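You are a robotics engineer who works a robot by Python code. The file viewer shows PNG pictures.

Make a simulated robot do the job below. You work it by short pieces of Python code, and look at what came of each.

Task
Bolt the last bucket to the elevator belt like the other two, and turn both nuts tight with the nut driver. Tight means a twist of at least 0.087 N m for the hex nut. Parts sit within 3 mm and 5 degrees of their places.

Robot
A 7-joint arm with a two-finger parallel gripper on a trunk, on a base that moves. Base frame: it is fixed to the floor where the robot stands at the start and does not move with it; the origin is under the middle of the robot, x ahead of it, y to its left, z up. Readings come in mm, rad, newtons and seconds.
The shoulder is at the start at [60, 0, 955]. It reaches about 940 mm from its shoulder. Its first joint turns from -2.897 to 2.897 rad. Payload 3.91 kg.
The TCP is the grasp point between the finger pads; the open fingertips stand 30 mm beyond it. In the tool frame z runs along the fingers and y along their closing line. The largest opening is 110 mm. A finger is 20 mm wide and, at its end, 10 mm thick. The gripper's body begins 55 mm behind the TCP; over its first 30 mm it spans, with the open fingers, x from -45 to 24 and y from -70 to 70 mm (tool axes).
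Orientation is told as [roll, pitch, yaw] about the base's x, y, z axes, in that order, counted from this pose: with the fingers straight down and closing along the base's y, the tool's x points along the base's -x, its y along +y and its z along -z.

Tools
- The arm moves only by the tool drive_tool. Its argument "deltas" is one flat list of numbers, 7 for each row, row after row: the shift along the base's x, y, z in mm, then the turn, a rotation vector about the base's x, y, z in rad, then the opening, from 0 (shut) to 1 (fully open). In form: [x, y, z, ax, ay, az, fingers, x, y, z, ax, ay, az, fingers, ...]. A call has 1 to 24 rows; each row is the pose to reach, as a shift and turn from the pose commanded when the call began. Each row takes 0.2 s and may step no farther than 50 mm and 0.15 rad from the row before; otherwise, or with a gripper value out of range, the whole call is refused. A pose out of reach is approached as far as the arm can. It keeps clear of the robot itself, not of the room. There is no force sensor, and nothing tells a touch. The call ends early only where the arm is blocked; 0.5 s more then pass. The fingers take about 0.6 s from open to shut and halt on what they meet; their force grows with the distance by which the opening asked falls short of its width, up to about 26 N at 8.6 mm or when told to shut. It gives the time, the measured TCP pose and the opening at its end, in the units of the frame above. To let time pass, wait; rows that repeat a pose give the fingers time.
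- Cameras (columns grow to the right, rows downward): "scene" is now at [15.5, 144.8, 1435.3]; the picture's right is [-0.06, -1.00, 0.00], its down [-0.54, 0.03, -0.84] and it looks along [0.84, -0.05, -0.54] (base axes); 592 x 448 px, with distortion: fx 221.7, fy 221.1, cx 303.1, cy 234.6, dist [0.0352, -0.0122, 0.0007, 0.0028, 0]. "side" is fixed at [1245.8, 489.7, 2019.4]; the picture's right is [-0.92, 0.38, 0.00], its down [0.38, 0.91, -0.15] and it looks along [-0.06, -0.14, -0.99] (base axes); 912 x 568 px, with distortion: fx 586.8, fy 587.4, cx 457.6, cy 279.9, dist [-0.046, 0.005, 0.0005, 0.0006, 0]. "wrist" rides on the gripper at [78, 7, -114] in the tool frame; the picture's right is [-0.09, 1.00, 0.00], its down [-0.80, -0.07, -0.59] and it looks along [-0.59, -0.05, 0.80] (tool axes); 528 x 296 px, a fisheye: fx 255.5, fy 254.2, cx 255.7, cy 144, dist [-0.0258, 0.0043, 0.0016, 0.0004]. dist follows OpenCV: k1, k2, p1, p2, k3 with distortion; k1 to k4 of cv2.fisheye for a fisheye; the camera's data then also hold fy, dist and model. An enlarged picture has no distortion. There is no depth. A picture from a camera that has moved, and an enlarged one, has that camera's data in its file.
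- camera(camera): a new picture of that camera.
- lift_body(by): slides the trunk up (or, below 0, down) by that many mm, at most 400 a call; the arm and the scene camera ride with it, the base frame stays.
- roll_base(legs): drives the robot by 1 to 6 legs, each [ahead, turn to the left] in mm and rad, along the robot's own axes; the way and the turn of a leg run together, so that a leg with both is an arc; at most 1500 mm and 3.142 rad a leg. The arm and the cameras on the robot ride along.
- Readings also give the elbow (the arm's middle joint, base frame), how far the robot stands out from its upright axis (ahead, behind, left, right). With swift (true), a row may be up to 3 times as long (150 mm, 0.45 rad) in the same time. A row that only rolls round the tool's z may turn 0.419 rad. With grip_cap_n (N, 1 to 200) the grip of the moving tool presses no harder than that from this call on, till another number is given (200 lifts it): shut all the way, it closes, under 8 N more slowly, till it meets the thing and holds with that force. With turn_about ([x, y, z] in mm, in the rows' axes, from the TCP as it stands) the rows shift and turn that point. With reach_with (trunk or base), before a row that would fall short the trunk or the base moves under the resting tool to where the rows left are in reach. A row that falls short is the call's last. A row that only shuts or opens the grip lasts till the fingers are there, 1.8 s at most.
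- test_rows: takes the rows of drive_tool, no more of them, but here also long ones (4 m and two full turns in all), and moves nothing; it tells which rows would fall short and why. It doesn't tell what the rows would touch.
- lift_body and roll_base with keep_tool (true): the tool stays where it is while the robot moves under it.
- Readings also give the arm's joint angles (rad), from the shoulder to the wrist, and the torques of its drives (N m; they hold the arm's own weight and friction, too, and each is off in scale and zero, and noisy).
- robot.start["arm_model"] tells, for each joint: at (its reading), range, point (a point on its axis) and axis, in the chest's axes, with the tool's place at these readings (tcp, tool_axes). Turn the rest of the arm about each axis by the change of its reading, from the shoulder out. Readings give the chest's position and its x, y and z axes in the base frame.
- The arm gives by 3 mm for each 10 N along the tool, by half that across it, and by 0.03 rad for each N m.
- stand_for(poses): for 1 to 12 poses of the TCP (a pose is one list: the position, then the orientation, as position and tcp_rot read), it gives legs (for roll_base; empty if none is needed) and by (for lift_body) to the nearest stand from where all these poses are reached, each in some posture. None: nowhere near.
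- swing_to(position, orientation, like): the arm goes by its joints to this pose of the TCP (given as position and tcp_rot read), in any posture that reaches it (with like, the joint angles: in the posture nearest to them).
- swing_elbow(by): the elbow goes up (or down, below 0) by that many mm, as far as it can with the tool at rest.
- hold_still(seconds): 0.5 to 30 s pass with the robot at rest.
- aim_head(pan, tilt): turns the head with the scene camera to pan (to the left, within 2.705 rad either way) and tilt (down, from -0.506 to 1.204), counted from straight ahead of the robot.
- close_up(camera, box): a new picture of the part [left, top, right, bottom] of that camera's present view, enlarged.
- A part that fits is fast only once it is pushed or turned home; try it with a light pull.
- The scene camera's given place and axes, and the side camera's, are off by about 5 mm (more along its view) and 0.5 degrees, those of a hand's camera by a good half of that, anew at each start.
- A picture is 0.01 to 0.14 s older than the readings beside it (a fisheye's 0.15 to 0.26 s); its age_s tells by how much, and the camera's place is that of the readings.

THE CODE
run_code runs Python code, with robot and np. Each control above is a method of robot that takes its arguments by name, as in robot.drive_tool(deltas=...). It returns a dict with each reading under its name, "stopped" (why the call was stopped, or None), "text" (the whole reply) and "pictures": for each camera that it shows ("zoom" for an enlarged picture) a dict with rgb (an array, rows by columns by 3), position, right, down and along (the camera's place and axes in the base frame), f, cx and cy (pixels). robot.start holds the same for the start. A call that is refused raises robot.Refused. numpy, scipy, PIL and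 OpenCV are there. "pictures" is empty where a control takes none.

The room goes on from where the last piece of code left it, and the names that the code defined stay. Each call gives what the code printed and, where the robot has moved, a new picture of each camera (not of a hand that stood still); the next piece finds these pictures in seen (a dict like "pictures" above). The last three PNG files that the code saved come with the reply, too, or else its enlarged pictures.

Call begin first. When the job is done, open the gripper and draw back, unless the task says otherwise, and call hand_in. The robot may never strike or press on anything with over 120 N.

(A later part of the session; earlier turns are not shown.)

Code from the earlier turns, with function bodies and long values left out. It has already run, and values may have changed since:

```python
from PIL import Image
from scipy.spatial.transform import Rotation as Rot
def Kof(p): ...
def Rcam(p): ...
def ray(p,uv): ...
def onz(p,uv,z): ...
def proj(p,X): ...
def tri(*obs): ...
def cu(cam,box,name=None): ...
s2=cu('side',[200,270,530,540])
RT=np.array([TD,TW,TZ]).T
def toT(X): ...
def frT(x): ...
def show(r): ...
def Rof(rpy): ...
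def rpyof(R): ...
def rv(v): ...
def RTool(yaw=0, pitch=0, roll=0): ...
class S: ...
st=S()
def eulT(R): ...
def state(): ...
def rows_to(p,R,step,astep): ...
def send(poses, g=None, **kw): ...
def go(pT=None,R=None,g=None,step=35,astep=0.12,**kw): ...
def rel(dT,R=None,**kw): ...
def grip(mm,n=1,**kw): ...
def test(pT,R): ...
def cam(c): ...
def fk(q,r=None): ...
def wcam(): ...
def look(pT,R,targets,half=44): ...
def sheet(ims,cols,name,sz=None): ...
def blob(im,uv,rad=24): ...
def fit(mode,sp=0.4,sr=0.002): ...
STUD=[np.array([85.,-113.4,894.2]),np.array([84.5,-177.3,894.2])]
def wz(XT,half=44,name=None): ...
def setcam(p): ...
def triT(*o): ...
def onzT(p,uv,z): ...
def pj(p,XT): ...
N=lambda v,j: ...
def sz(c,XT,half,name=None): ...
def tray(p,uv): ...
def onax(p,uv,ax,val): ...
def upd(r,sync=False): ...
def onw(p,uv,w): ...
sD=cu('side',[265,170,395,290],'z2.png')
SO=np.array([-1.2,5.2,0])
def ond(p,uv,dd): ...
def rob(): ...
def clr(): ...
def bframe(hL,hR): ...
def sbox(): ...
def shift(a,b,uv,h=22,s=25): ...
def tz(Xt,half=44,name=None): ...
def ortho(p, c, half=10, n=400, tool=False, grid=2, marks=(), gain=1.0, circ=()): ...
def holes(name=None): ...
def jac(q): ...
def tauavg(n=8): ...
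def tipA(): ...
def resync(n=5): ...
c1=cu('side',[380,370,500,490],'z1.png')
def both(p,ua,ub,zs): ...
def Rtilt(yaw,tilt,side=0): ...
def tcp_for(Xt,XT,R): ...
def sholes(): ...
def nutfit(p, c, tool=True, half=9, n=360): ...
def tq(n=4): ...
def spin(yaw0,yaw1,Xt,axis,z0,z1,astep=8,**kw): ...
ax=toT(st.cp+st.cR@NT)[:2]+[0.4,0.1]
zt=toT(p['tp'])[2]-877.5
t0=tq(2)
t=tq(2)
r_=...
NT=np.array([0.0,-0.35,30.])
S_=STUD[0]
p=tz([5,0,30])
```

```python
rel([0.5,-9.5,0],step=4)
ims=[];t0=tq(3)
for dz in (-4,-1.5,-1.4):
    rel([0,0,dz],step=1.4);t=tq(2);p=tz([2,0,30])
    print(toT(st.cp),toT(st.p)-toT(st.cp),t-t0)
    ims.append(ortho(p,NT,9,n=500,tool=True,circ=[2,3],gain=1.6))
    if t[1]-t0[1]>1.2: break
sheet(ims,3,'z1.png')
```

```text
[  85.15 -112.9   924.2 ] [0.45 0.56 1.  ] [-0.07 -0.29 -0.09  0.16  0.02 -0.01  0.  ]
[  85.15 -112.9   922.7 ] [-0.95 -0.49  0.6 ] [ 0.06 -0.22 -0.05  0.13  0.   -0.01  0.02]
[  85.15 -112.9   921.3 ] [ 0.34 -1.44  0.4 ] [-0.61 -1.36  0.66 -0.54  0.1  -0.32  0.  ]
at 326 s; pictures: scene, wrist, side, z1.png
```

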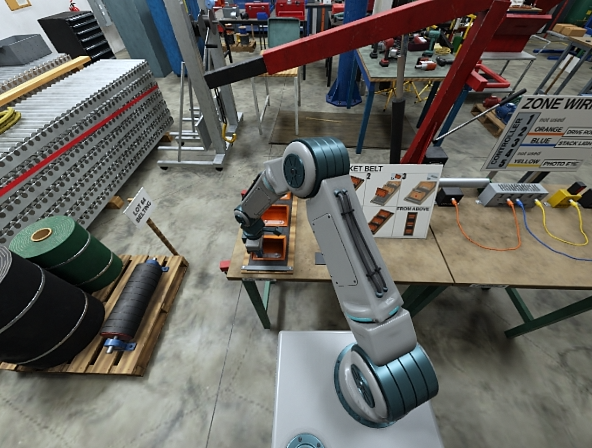

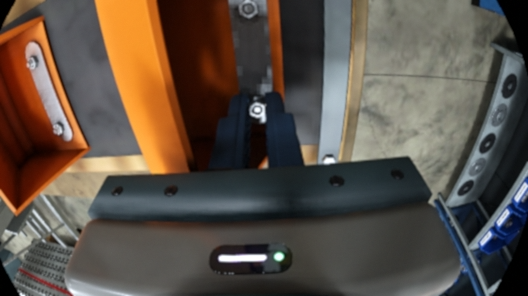

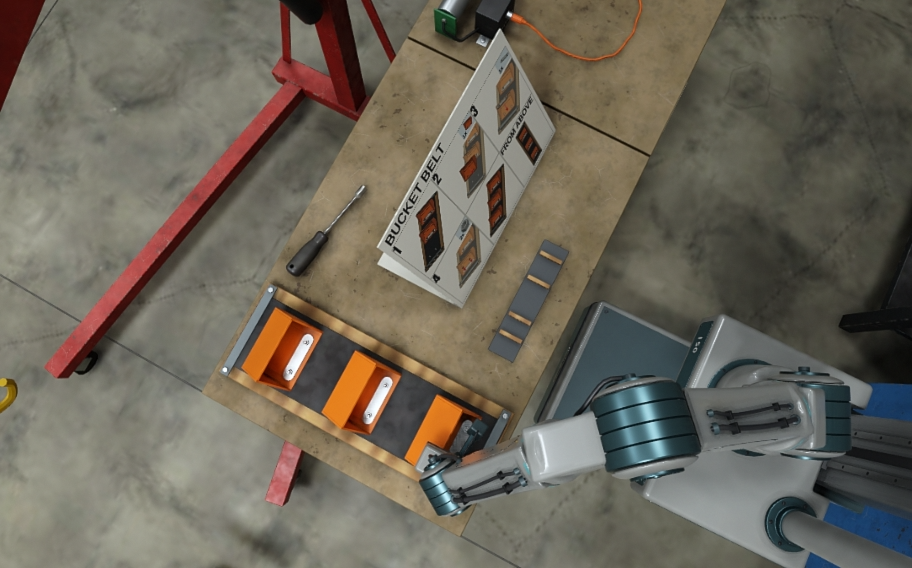

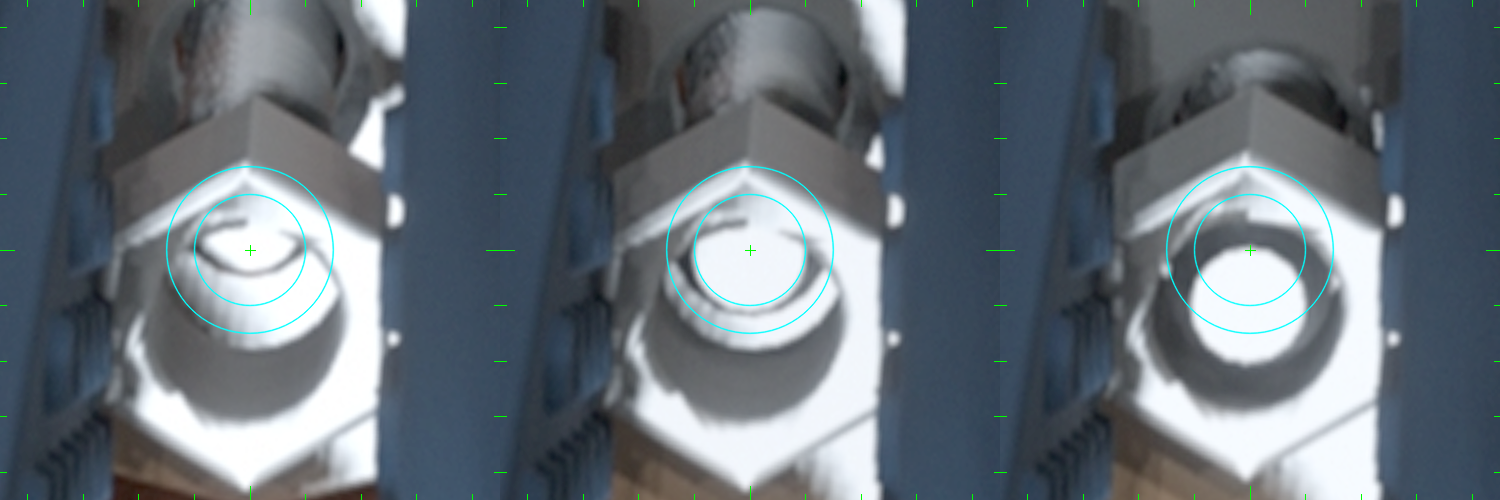

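```python
ax=np.array([85.3,-113.3]);z=920.2;yaw=90
go(tcp_for(NT,[ax[0],ax[1],z-30],RTool(90)));ims=[]
for k in range(4):
    spin(yaw,yaw-60,NT,ax,z,z-0.16);yaw-=60;z-=0.16
    t=tq(2);p=tz([2,0,30]);print(yaw,toT(st.p)-toT(st.cp),t,st.gap,st.q[[0,2,4,6]])
    ims.append(ortho(p,NT,9,n=400,tool=True,circ=[2,3],gain=1.6))
    if abs(t[6]+0.16)>0.15 or abs(t[5]-0.08)>1.0: break
sheet(ims,4,'z1.png')
t0=tq(3);pz=st.p[2]
rel([0,0,3],step=1);t1=tq(3);print('pull',st.p[2]-pz,t1-t0)
rel([0,0,-2],step=1)
```

```text
30 [-0.13  1.03  0.86] [  0.48 -23.05   0.66  -5.91  -0.09  -0.45  -0.15] 9.3 [-0.58  0.1  -0.13  0.26]
-30 [-0.38  1.46  0.92] [  1.37 -23.45  -2.28  -5.71  -0.23  -0.44  -0.14] 9.3 [-0.76 -0.15  0.19  1.04]
-90 [-0.45  0.64  0.78] [  1.69 -22.74  -4.72  -5.08  -0.28  -0.58  -0.15] 9.3 [-0.94 -0.39  0.5   1.85]
-150 [-0.11  0.67  0.84] [  1.17 -21.89  -5.21  -3.21  -0.35  -0.01  -0.21] 9.3 [-1.1  -0.62  0.77  2.71]
pull 0.10000000000002274 [-0.04 -2.91 -1.05 -0.83 -0.07  0.12 -0.01]
at 343 s; pictures: scene, wrist, side, z1.png
```

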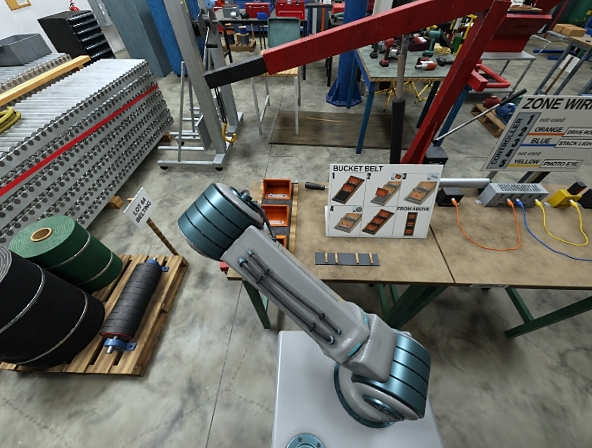

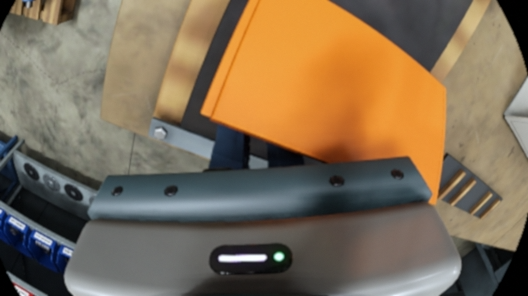

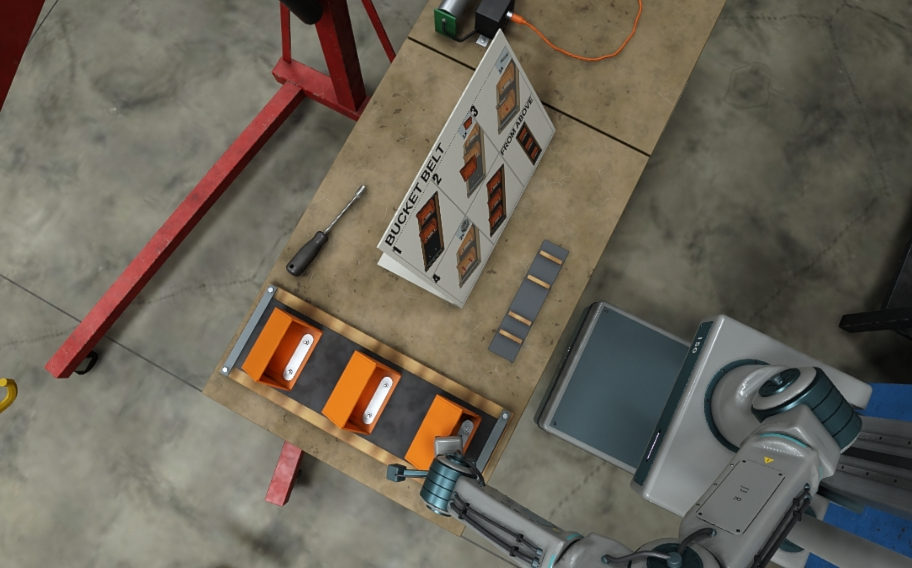

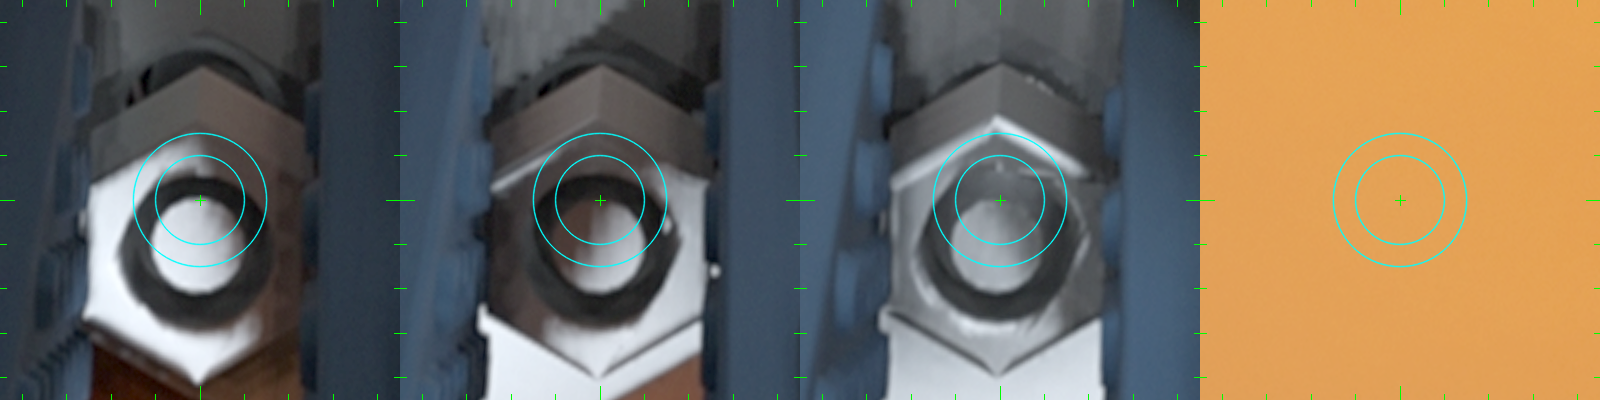

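```python
ax=np.array([85.1,-112.8]);axA=ax.copy()
grip(14.5,3)
rel([0,0,12],step=4);z=toT(st.cp)[2]
grip(6,2)
spin(-150,90,NT,ax,z,z,astep=8.4)
grip(14.5,2)
go(tcp_for(NT,[ax[0],ax[1],892],RTool(90)),step=3)
go(tcp_for(NT,[ax[0],ax[1],888.6],RTool(90)),step=2);upd(robot.hold_still(seconds=0.5));state()
p=tz([2,0,30])
sheet([ortho(p,NT-[0,0,5],9,n=528,tool=True,circ=[2,5],gain=1.6),p['rgb']],2,'z1.png')
```

```text
t 355.6 pT [  84.71 -112.78  920.5 ] cmd [  84.75 -112.8   918.6 ] rpy [ 0.    0.23 90.03] cmd [ 0.  0. 90.] gap 15.0 
 q [-0.41  0.85  0.34  1.73 -0.43  0.64 -0.56] tau [ -0.11 -22.94   2.69  -4.64   0.08   0.09  -0.16] trunk [-605.0, 5.0]
at 356 s; pictures: scene, wrist, side, z1.png
```

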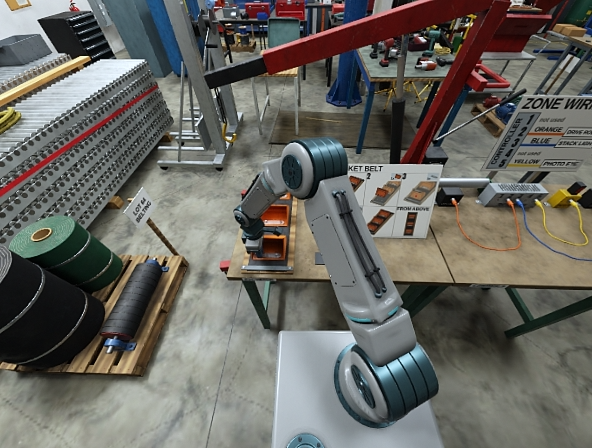

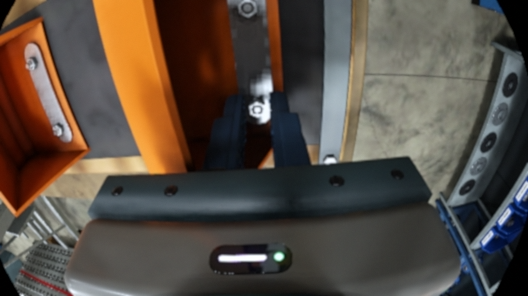

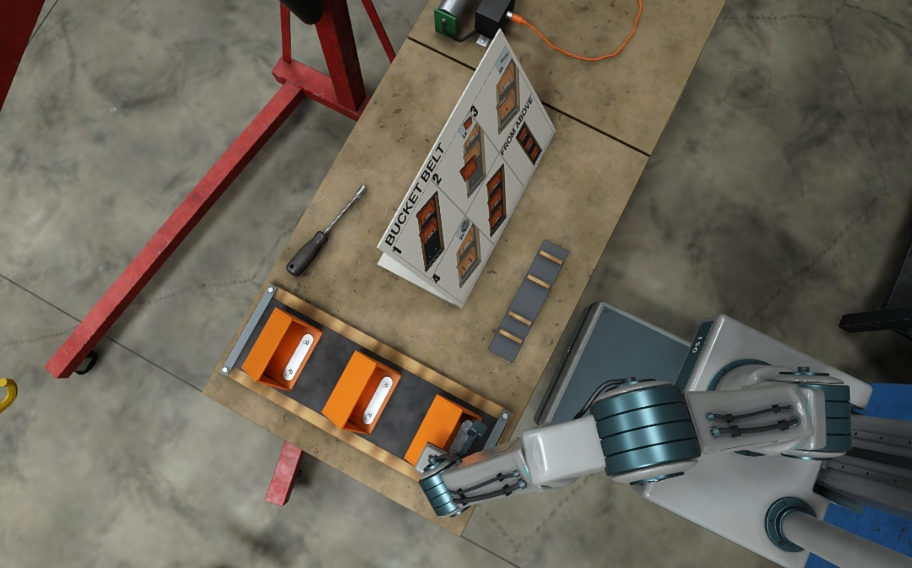

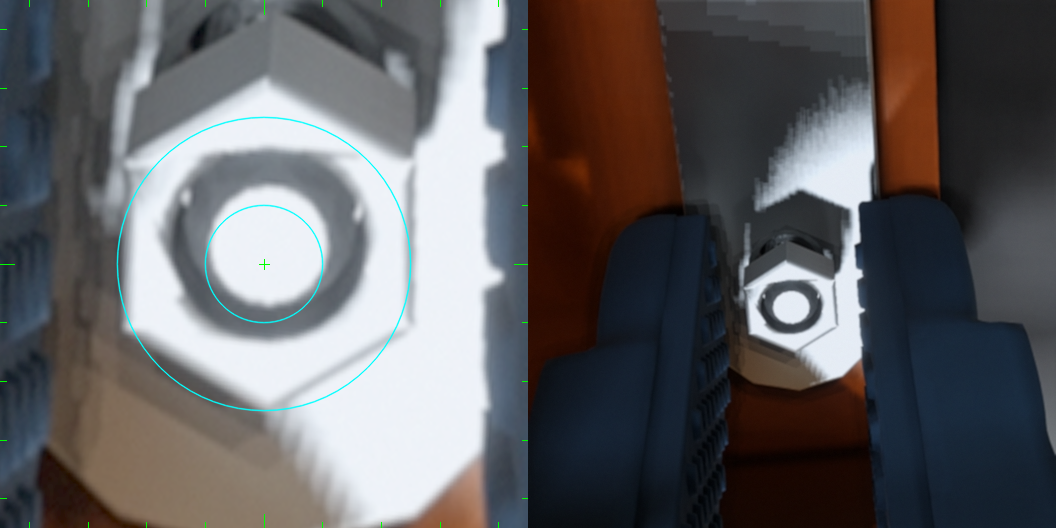

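```python
grip(0,2,grip_cap_n=15);t=tq(2);print(t,st.gap)
z=toT(st.cp)[2]
spin(90,-30,NT,ax,z,z-0.33);t=tq(2);print(t,st.gap)
spin(-30,-150,NT,ax,z-0.33,z-0.66);t=tq(2);print(t,st.gap,st.q)
grip(14.5,3)
rel([0,0,12],step=4);grip(6,2);rel([-12,0,100],step=20)
z=toT(st.cp)[2];p=toT(st.cp)
spin(-150,0,[0,0,0],p,z,z,astep=8.4)
grip(110,3)
m3=look([20,-146,1005],RTool(0),[STUD[1],STUD[0]]);state()
m4=look([196,-146,1005],RTool(0),[STUD[1]+[176,0,0],STUD[0]+[176,0,0]])
sheet([ortho(p,s,14,n=420,circ=[2]) for p,s in zip(m3['z']+m4['z'],[STUD[1],STUD[0],STUD[1]+[176,0,0],STUD[0]+[176,0,0]])],4,'z1.png')
```

```text
[ -0.12 -22.5    2.94  -4.75   0.09  -0.08  -0.15] 9.7
[ -0.48 -23.61  -0.49  -6.37   0.23  -0.7   -0.16] 9.7
[ -0.04 -22.4   -4.81  -5.34   0.22  -0.47  -0.16] 9.7 [-1.1   0.94 -0.64  1.73  0.78  0.75  2.71]
t 377.4 pT [  20.22 -146.35 1006.3 ] cmd [  20. -146. 1005.] rpy [-0.23  0.06  0.19] cmd [0. 0. 0.] gap 110.0 
 q [-0.79  0.53 -0.12  1.98  0.1   0.64  0.62] tau [  0.11 -17.99  -0.33  -5.28   0.1    0.15  -0.15] trunk [-605.0, 5.0]
at 380 s; pictures: scene, wrist, side, z1.png
```

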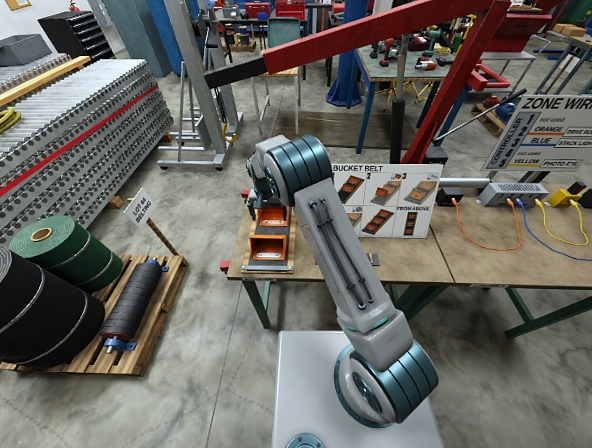

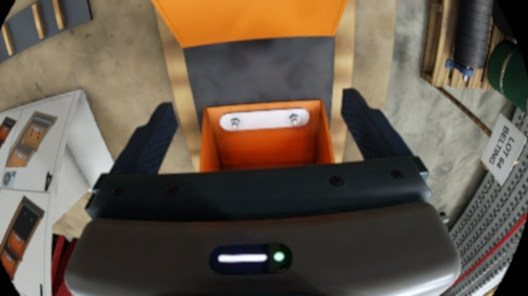

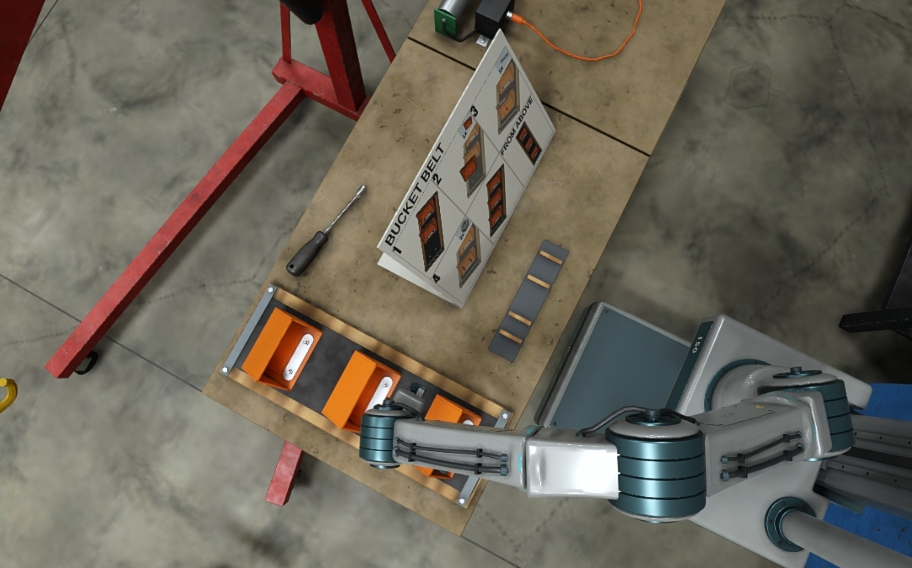

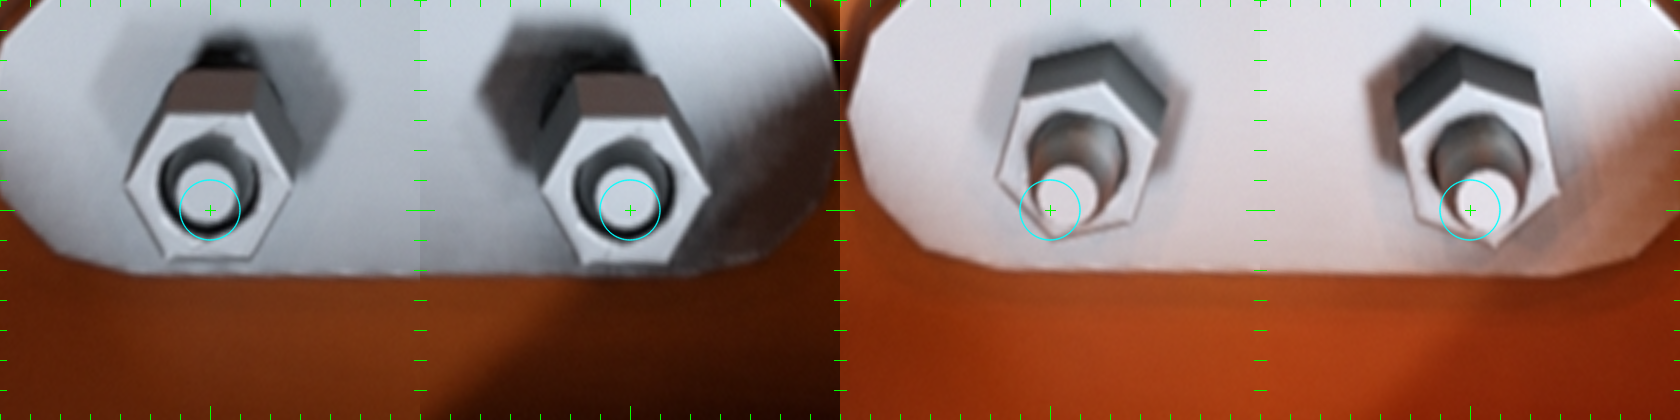

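```python
go([60,-270,1230],RTool(0),g=60/110)
upd(robot.roll_base(legs=[[190,0]]),True);rob()
resync()
go([400,-300,1200],RTool(0))
d1=look([500,-345,1040],RTool(0),[[512,-390,875]],140)
print(st.q);clr()
p=d1['z'][0]
Image.fromarray(p['rgb']).save('z1.png')
d1b=wz([525,-325,875],70);d1c=wz([495,-490,867],44)
sheet([d1b['rgb'],d1c['rgb']],2,'z2.png')
```

```text
robot [-199.33 -444.66    0.  ] 1.448587413880027 arm [[-141.02 -442.04 1161.12]
 [ -64.99 -398.92 1532.87]
 [ 246.04 -264.46 1437.51]]
resync [ 0.73 -1.7  -0.68] [-0.04 -0.04 -0.1 ] [0.81 0.73 0.33]
[-0.22  0.89 -0.18  1.15  0.15  1.11  0.07]
elbow [ 171.67 -371.7  1369.37] wrist [ 500.27 -345.57 1245.8 ] over the sheet [ 350.   -357.52 1302.31] clear 166.89988851962178
at 391 s; pictures: scene, wrist, side, z1.png, z2.png
```

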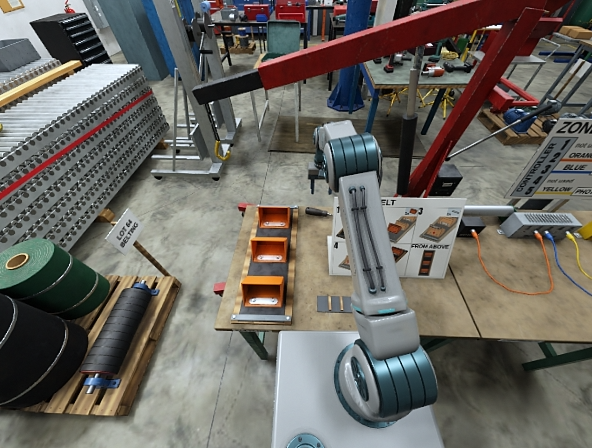

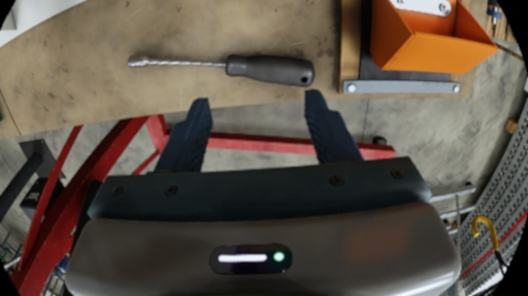

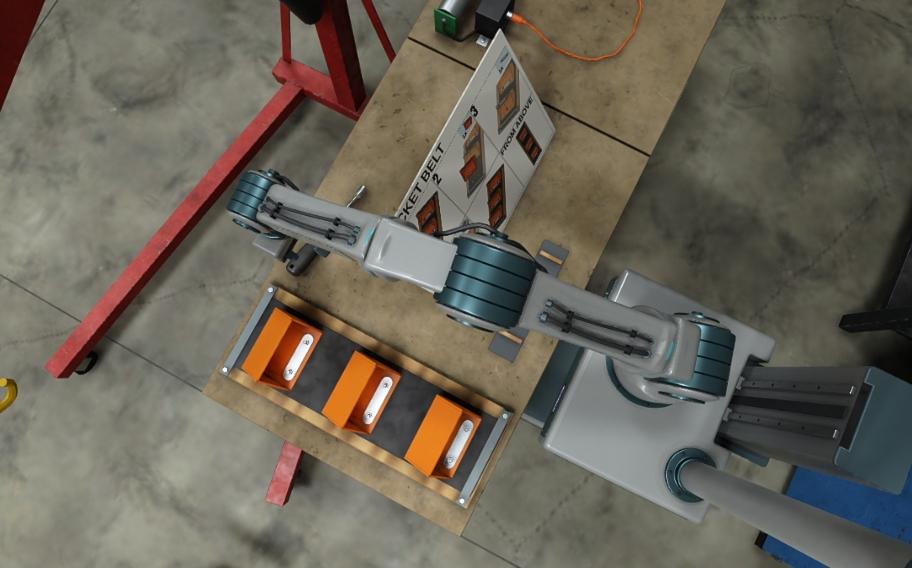

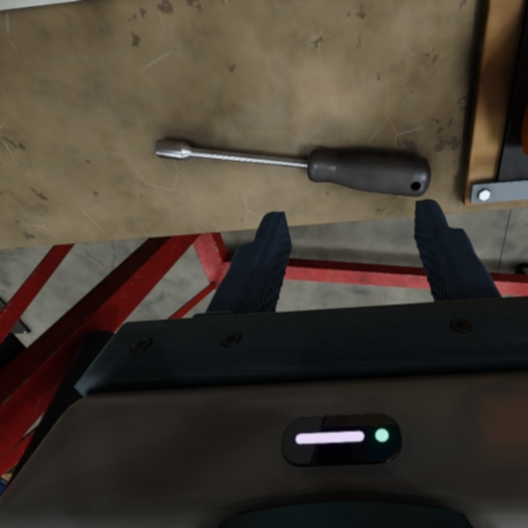

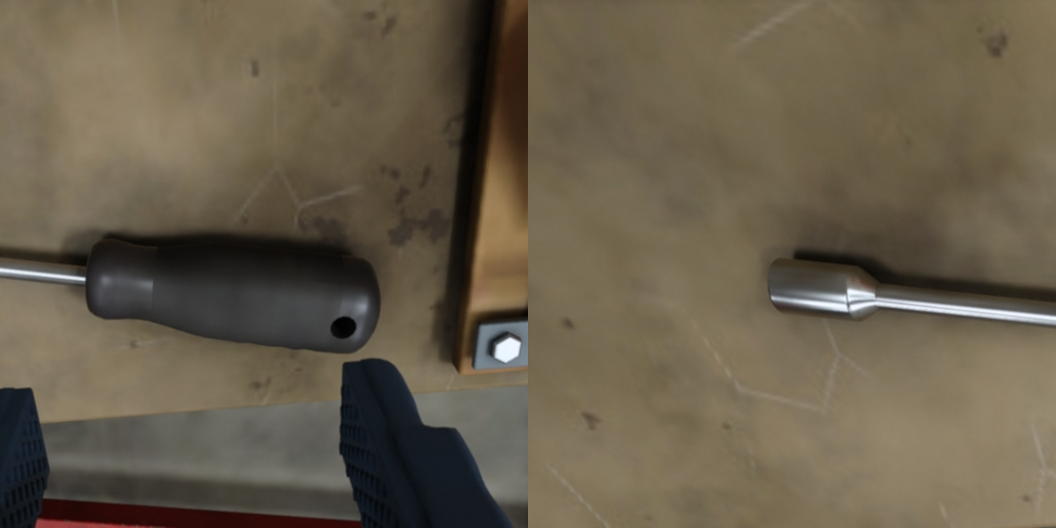

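```python
go([530,-305,1040],RTool(79.8))
d2=look([533,-305,975],RTool(79.8),[[524,-330,875]],70);state();clr()
p=d2['z'][0]
sheet([ortho(p,[523,-330,876],60,n=720,grid=10,gain=1.5),ortho(d1b,[523,-330,876],60,n=720,grid=10,gain=1.5)],2,'z1.png')
```

```text
t 395.6 pT [ 533.59 -304.55  975.2 ] cmd [ 533. -305.  975.] rpy [ 0.11  0.11 79.71] cmd [ 0.   0.  79.8] gap 59.8 
 q [-0.12  1.11  0.12  0.91 -0.12  1.13 -1.13] tau [  0.13 -28.48   1.05  -6.76   0.01   0.08  -0.18] trunk [-605.0, 5.0]
elbow [ 211.81 -384.11 1296.84] wrist [ 534.7  -304.91 1181.09] over the sheet [ 350.   -350.22 1247.3 ] clear 116.07076462749207
at 396 s; pictures: scene, wrist, side, z1.png
```

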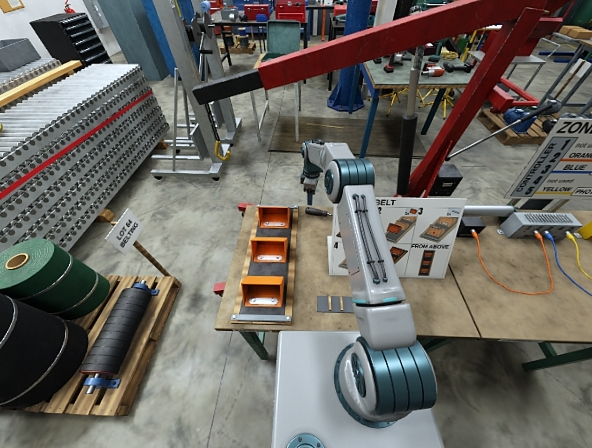

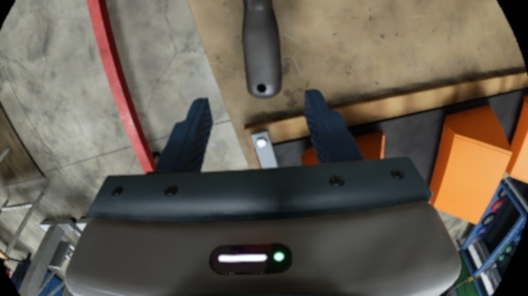

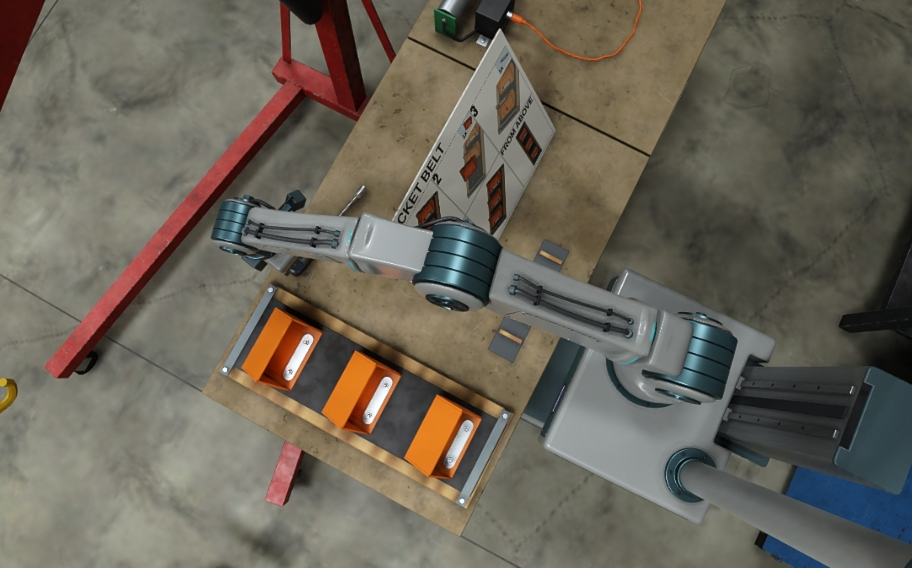

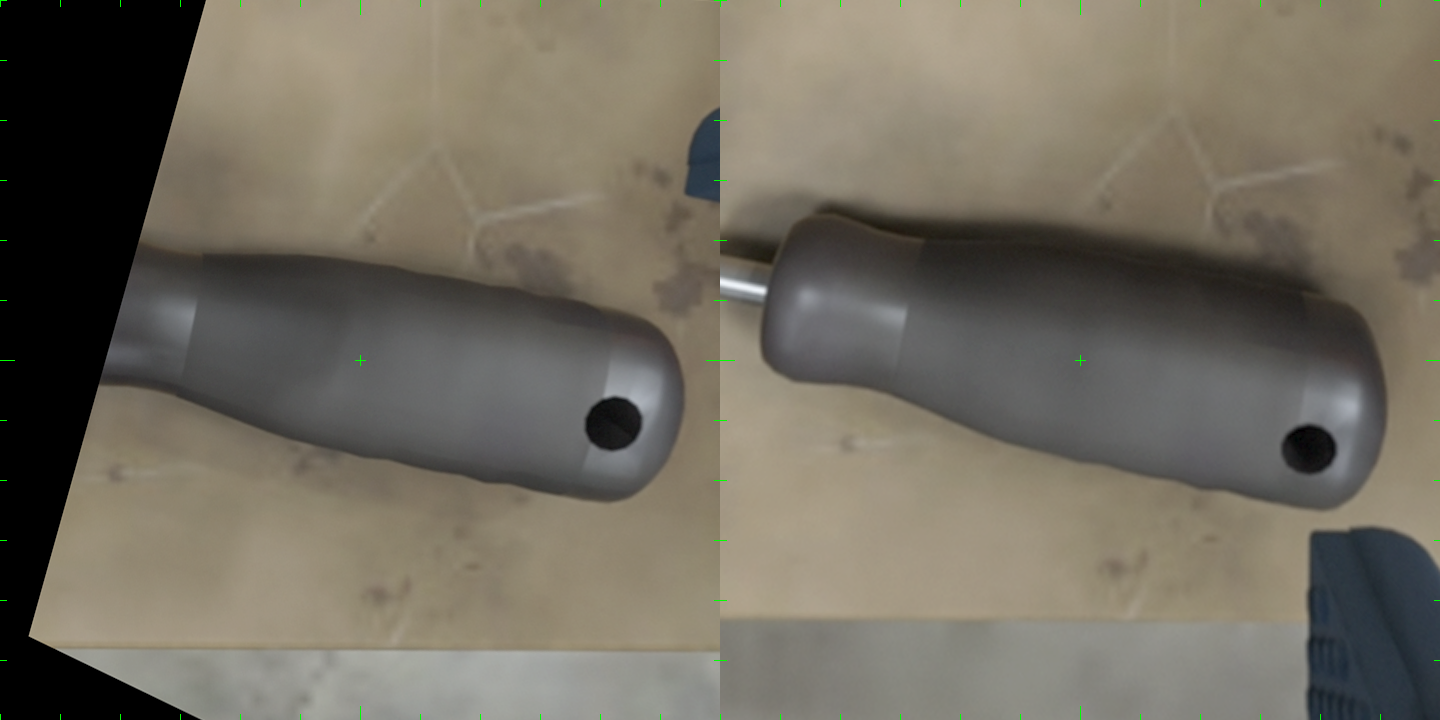

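```python
def Rlean(yaw,beta):
    # the fingers lean by beta toward the tool's +x (camera side) of the upright pose with this yaw
    return RTool(yaw)@rv([0,np.radians(beta),0])
Rg=Rlean(79.4,20);print(RT.T@Rg)
PIN=np.array([0,0,19.7]);pinch=np.array([525.0,-319.8,874.5])
gp=tcp_for(PIN,pinch,Rg);print(gp)
print(test(gp,Rg))
print('shaft',triT((d1c,(770-528,285)),(sD,(620,81))),onzT(d1c,(770-528,285),868),onzT(sD,(620,81),868)+SO)
print('board',onzT(c1,(806,205),871)+SO,onzT(c1,(440,0),871)+SO,onzT(c1,(809,207),859)+SO)
def tests(poses):
    d=[];
    for pT,R in poses: d+=[*(frT(pT)-st.cp),*Rot.from_matrix(R@st.cR.T).as_rotvec(),st.g]
    return robot.test_rows(deltas=[float(x) for x in d])['text']
print(tests([(gp+[0,0,250],Rg),([200,-260,1200],Rlean(90,20)),([200,-245,1200],Rlean(90,70)),([200,-227,1060],Rlean(90,70)),([200,-245,1070],Rlean(90,0))]))
```

```text
[[-0.17 -0.98 -0.06]
 [-0.92  0.18 -0.34]
 [ 0.34  0.   -0.94]]
[ 526.24 -313.18  893.01]
every row is in reach
shaft (array([ 491.95, -511.78,  860.4 ]), array([2.13, 2.13])) [ 488.09 -506.62  868.  ] [ 490.71 -505.52  868.  ]
board [  17.13 -244.42  871.  ] [ 187.07 -248.1   871.  ] [  14.27 -244.    859.  ]
every row is in reach
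at 396 s; pictures: scene, wrist, side
```

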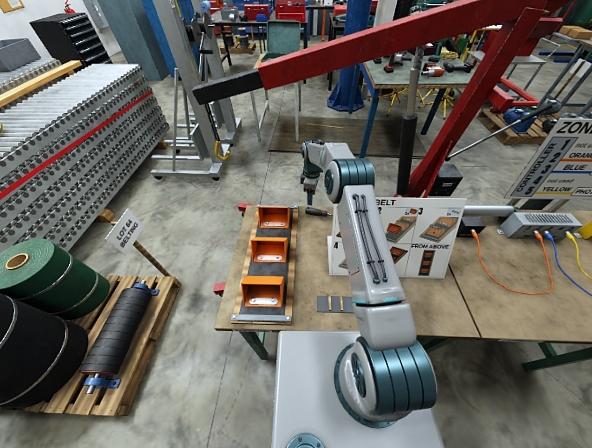

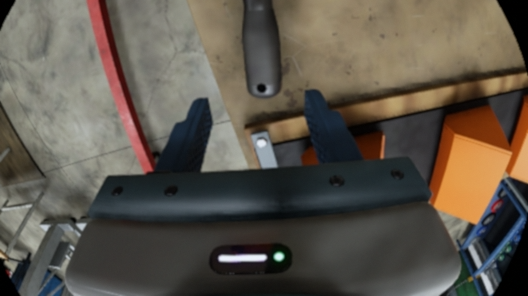

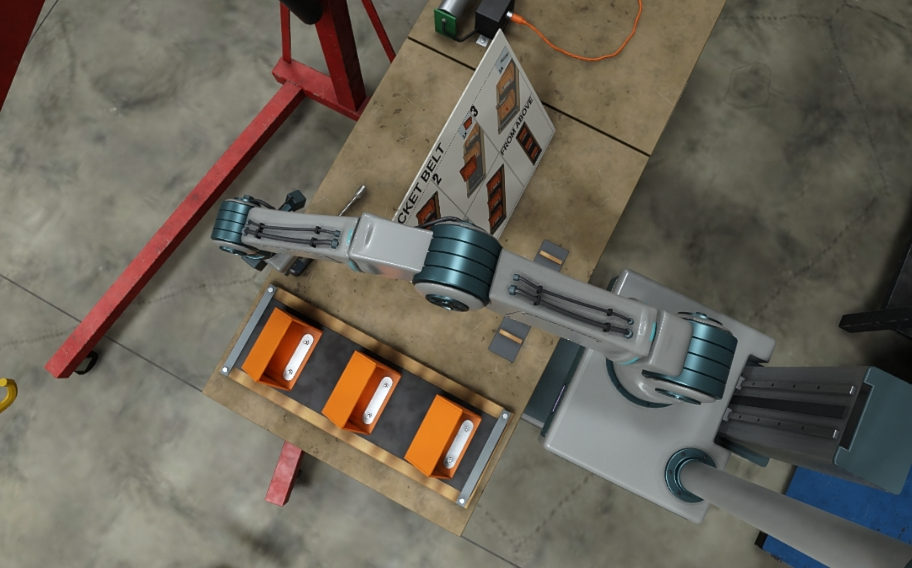

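```python
go(gp+[0,0,80],Rg,g=50/110);clr()
go(gp+[0,0,35],step=15);upd(robot.hold_still(seconds=0.5));a=tz([10,0,40],90)
go(gp+[0,0,10],step=6);clr()
go(gp+[0,0,0.5],step=3);t=tq(2);state();clr()
b=tz([10,0,20],90)
sheet([a['rgb'],b['rgb']],2,'z1.png')
```

```text
elbow [ 213.01 -336.05 1259.26] wrist [ 540.1  -244.62 1166.61] over the sheet [ 350.   -297.75 1220.46] clear 92.80772945503736
elbow [ 221.57 -333.38 1216.98] wrist [ 540.12 -244.27 1096.46] over the sheet [ 350.   -297.46 1168.39] clear 41.52140939682383
t 402.1 pT [ 527.17 -313.65  894.3 ] cmd [ 526.24 -313.18  893.51] rpy [ 0.06 19.94 79.66] cmd [ 0.  20.  79.4] gap 50.6 
 q [-0.27  1.34 -0.04  0.7  -0.28  1.28 -1.  ] tau [  0.06 -29.36  -0.16  -6.98  -0.25   0.27  -0.12] trunk [-605.0, 5.0]
elbow [ 222.4  -333.13 1210.93] wrist [ 540.09 -244.18 1088.1 ] over the sheet [ 350.  -297.4 1161.6] clear 35.06763949457857
at 402 s; pictures: scene, wrist, side, z1.png
```

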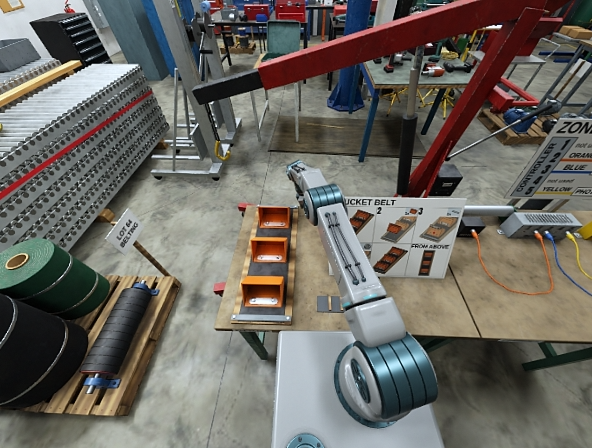

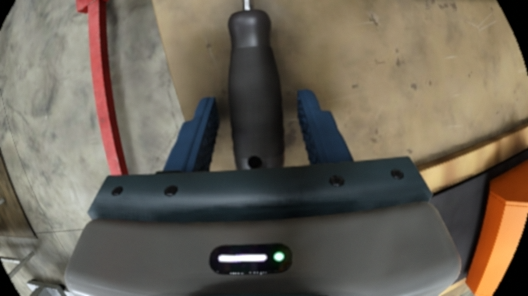

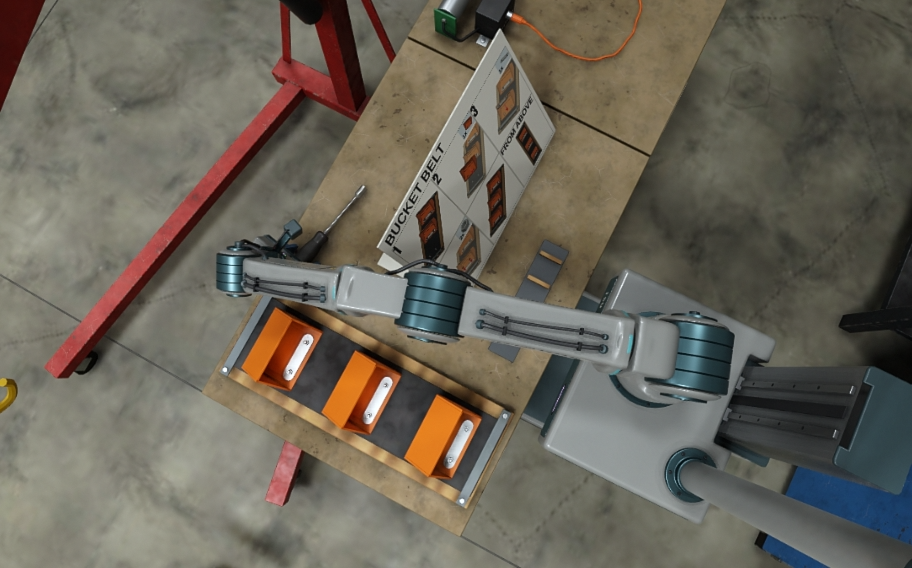

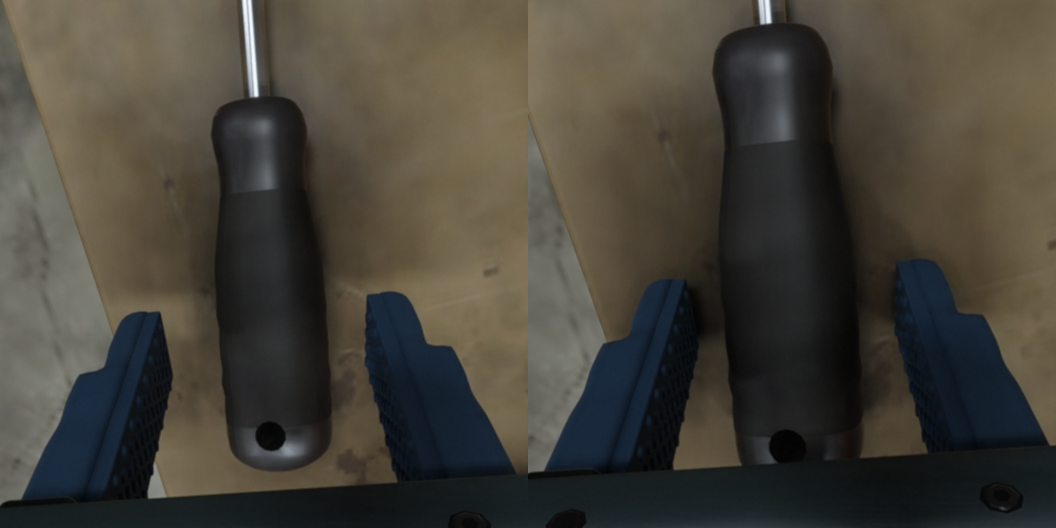

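```python
grip(38);grip(0,2,grip_cap_n=200);t=tq(2);state();a=tz([10,0,20],90)
rel([0,0,20],step=4);t=tq(2);state();b=tz([10,0,20],90)
sheet([a['rgb'],b['rgb']],2,'z1.png')
sz('side',[505,-430,885],50,'z2.png');
```

```text
t 404.6 pT [ 527.36 -313.42  894.1 ] cmd [ 526.24 -313.18  893.51] rpy [ 0.06 19.88 79.6 ] cmd [ 0.  20.  79.4] gap 33.0 
 q [-0.27  1.34 -0.04  0.69 -0.28  1.28 -1.  ] tau [  0.04 -29.18  -0.28  -6.63  -0.22   0.2   -0.15] trunk [-605.0, 5.0]
t 406.9 pT [ 526.82 -312.97  912.6 ] cmd [ 526.24 -313.18  913.51] rpy [-0.06 20.11 79.6 ] cmd [ 0.  20.  79.4] gap 33.0 
 q [-0.27  1.3  -0.04  0.72 -0.28  1.3  -1.  ] tau [  0.02 -29.93  -0.55  -7.    -0.41   0.41  -0.18] trunk [-605.0, 5.0]
at 407 s; pictures: scene, wrist, side, z1.png, z2.png
```

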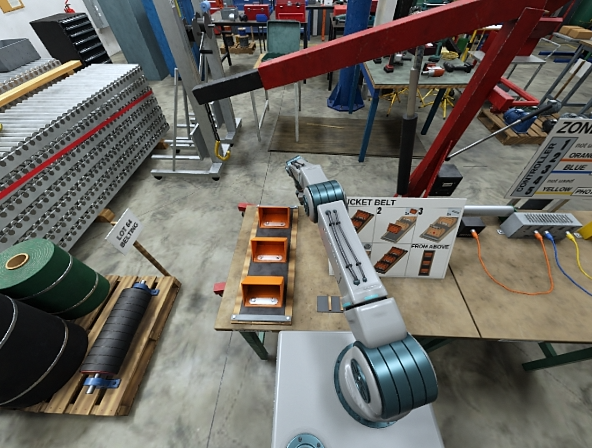

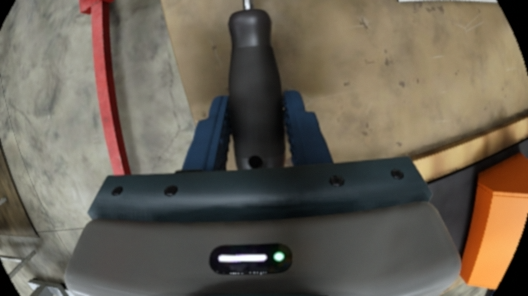

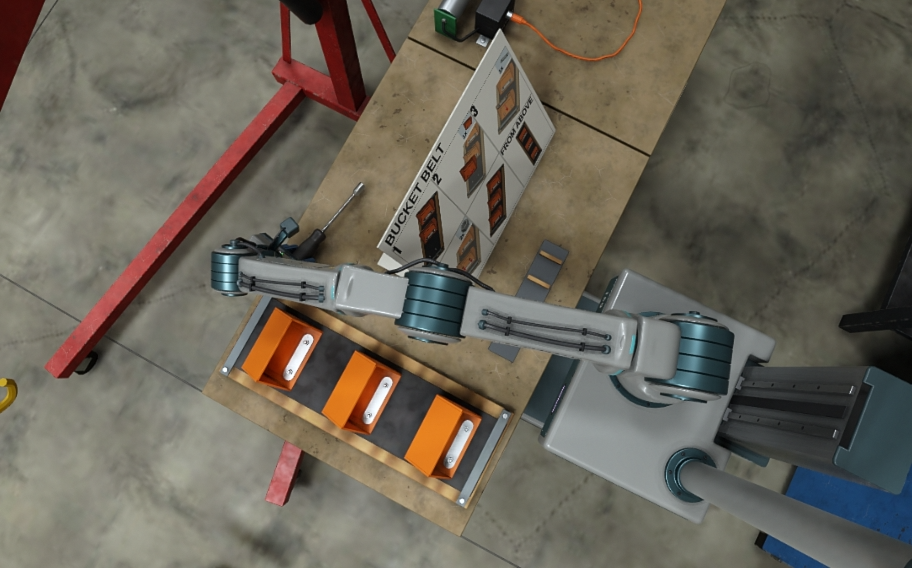

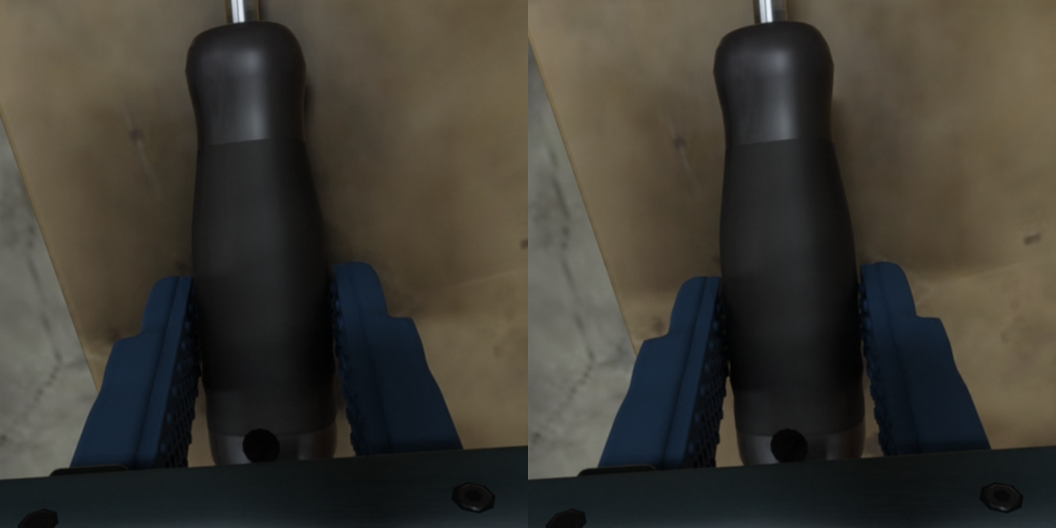

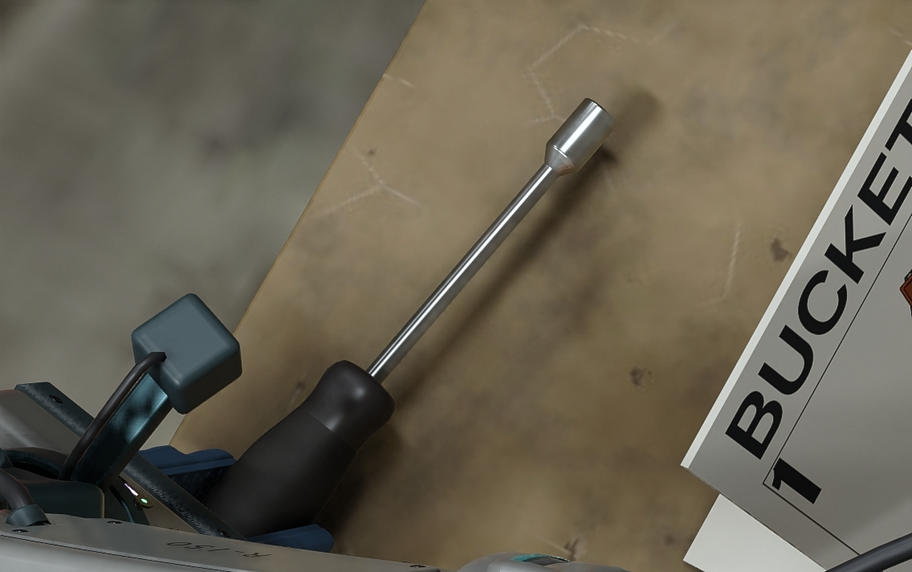

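```python
go([510,-300,1040],step=20);go([470,-270,1200],step=25)
go([210,-200,1240],Rlean(80,0),step=30,astep=0.1);state()
print(tests([([210,-200,1240],Rlean(0,0)),([210,-200,1240],Rlean(-90,0)),([200,-270,1150],Rlean(-90,-70)),([200,-238,1060],Rlean(-90,-70)),([200,-256,1070],Rlean(-90,0))]))
for uv in [(772,299),(262,27),(520,163)]: print(onzT(s2,uv,871)+SO)
cz=sz('side',[200,-245,865],48)
sheet([ortho(cz,np.array([200,-245,871])-SO,30,n=600,grid=5),ortho(c1,np.array([100,-245,871])-SO,30,n=600,grid=5)],2,'z1.png')
```

```text
t 413.3 pT [ 211.34 -199.06 1239.4 ] cmd [ 210. -200. 1240.] rpy [ 0.17  0.06 80.17] cmd [ 0.  0. 80.] gap 33.0 
 q [-0.49  0.13  0.09  1.8  -0.01  1.22 -0.78] tau [  0.31 -14.7    0.11  -7.27   0.06   0.21  -0.19] trunk [-605.0, 5.0]
every row is in reach
[  15.92 -245.08  871.  ]
[ 558.89 -245.68  871.  ]
[ 280.45 -246.67  871.  ]
at 413 s; pictures: scene, wrist, side, z1.png
```

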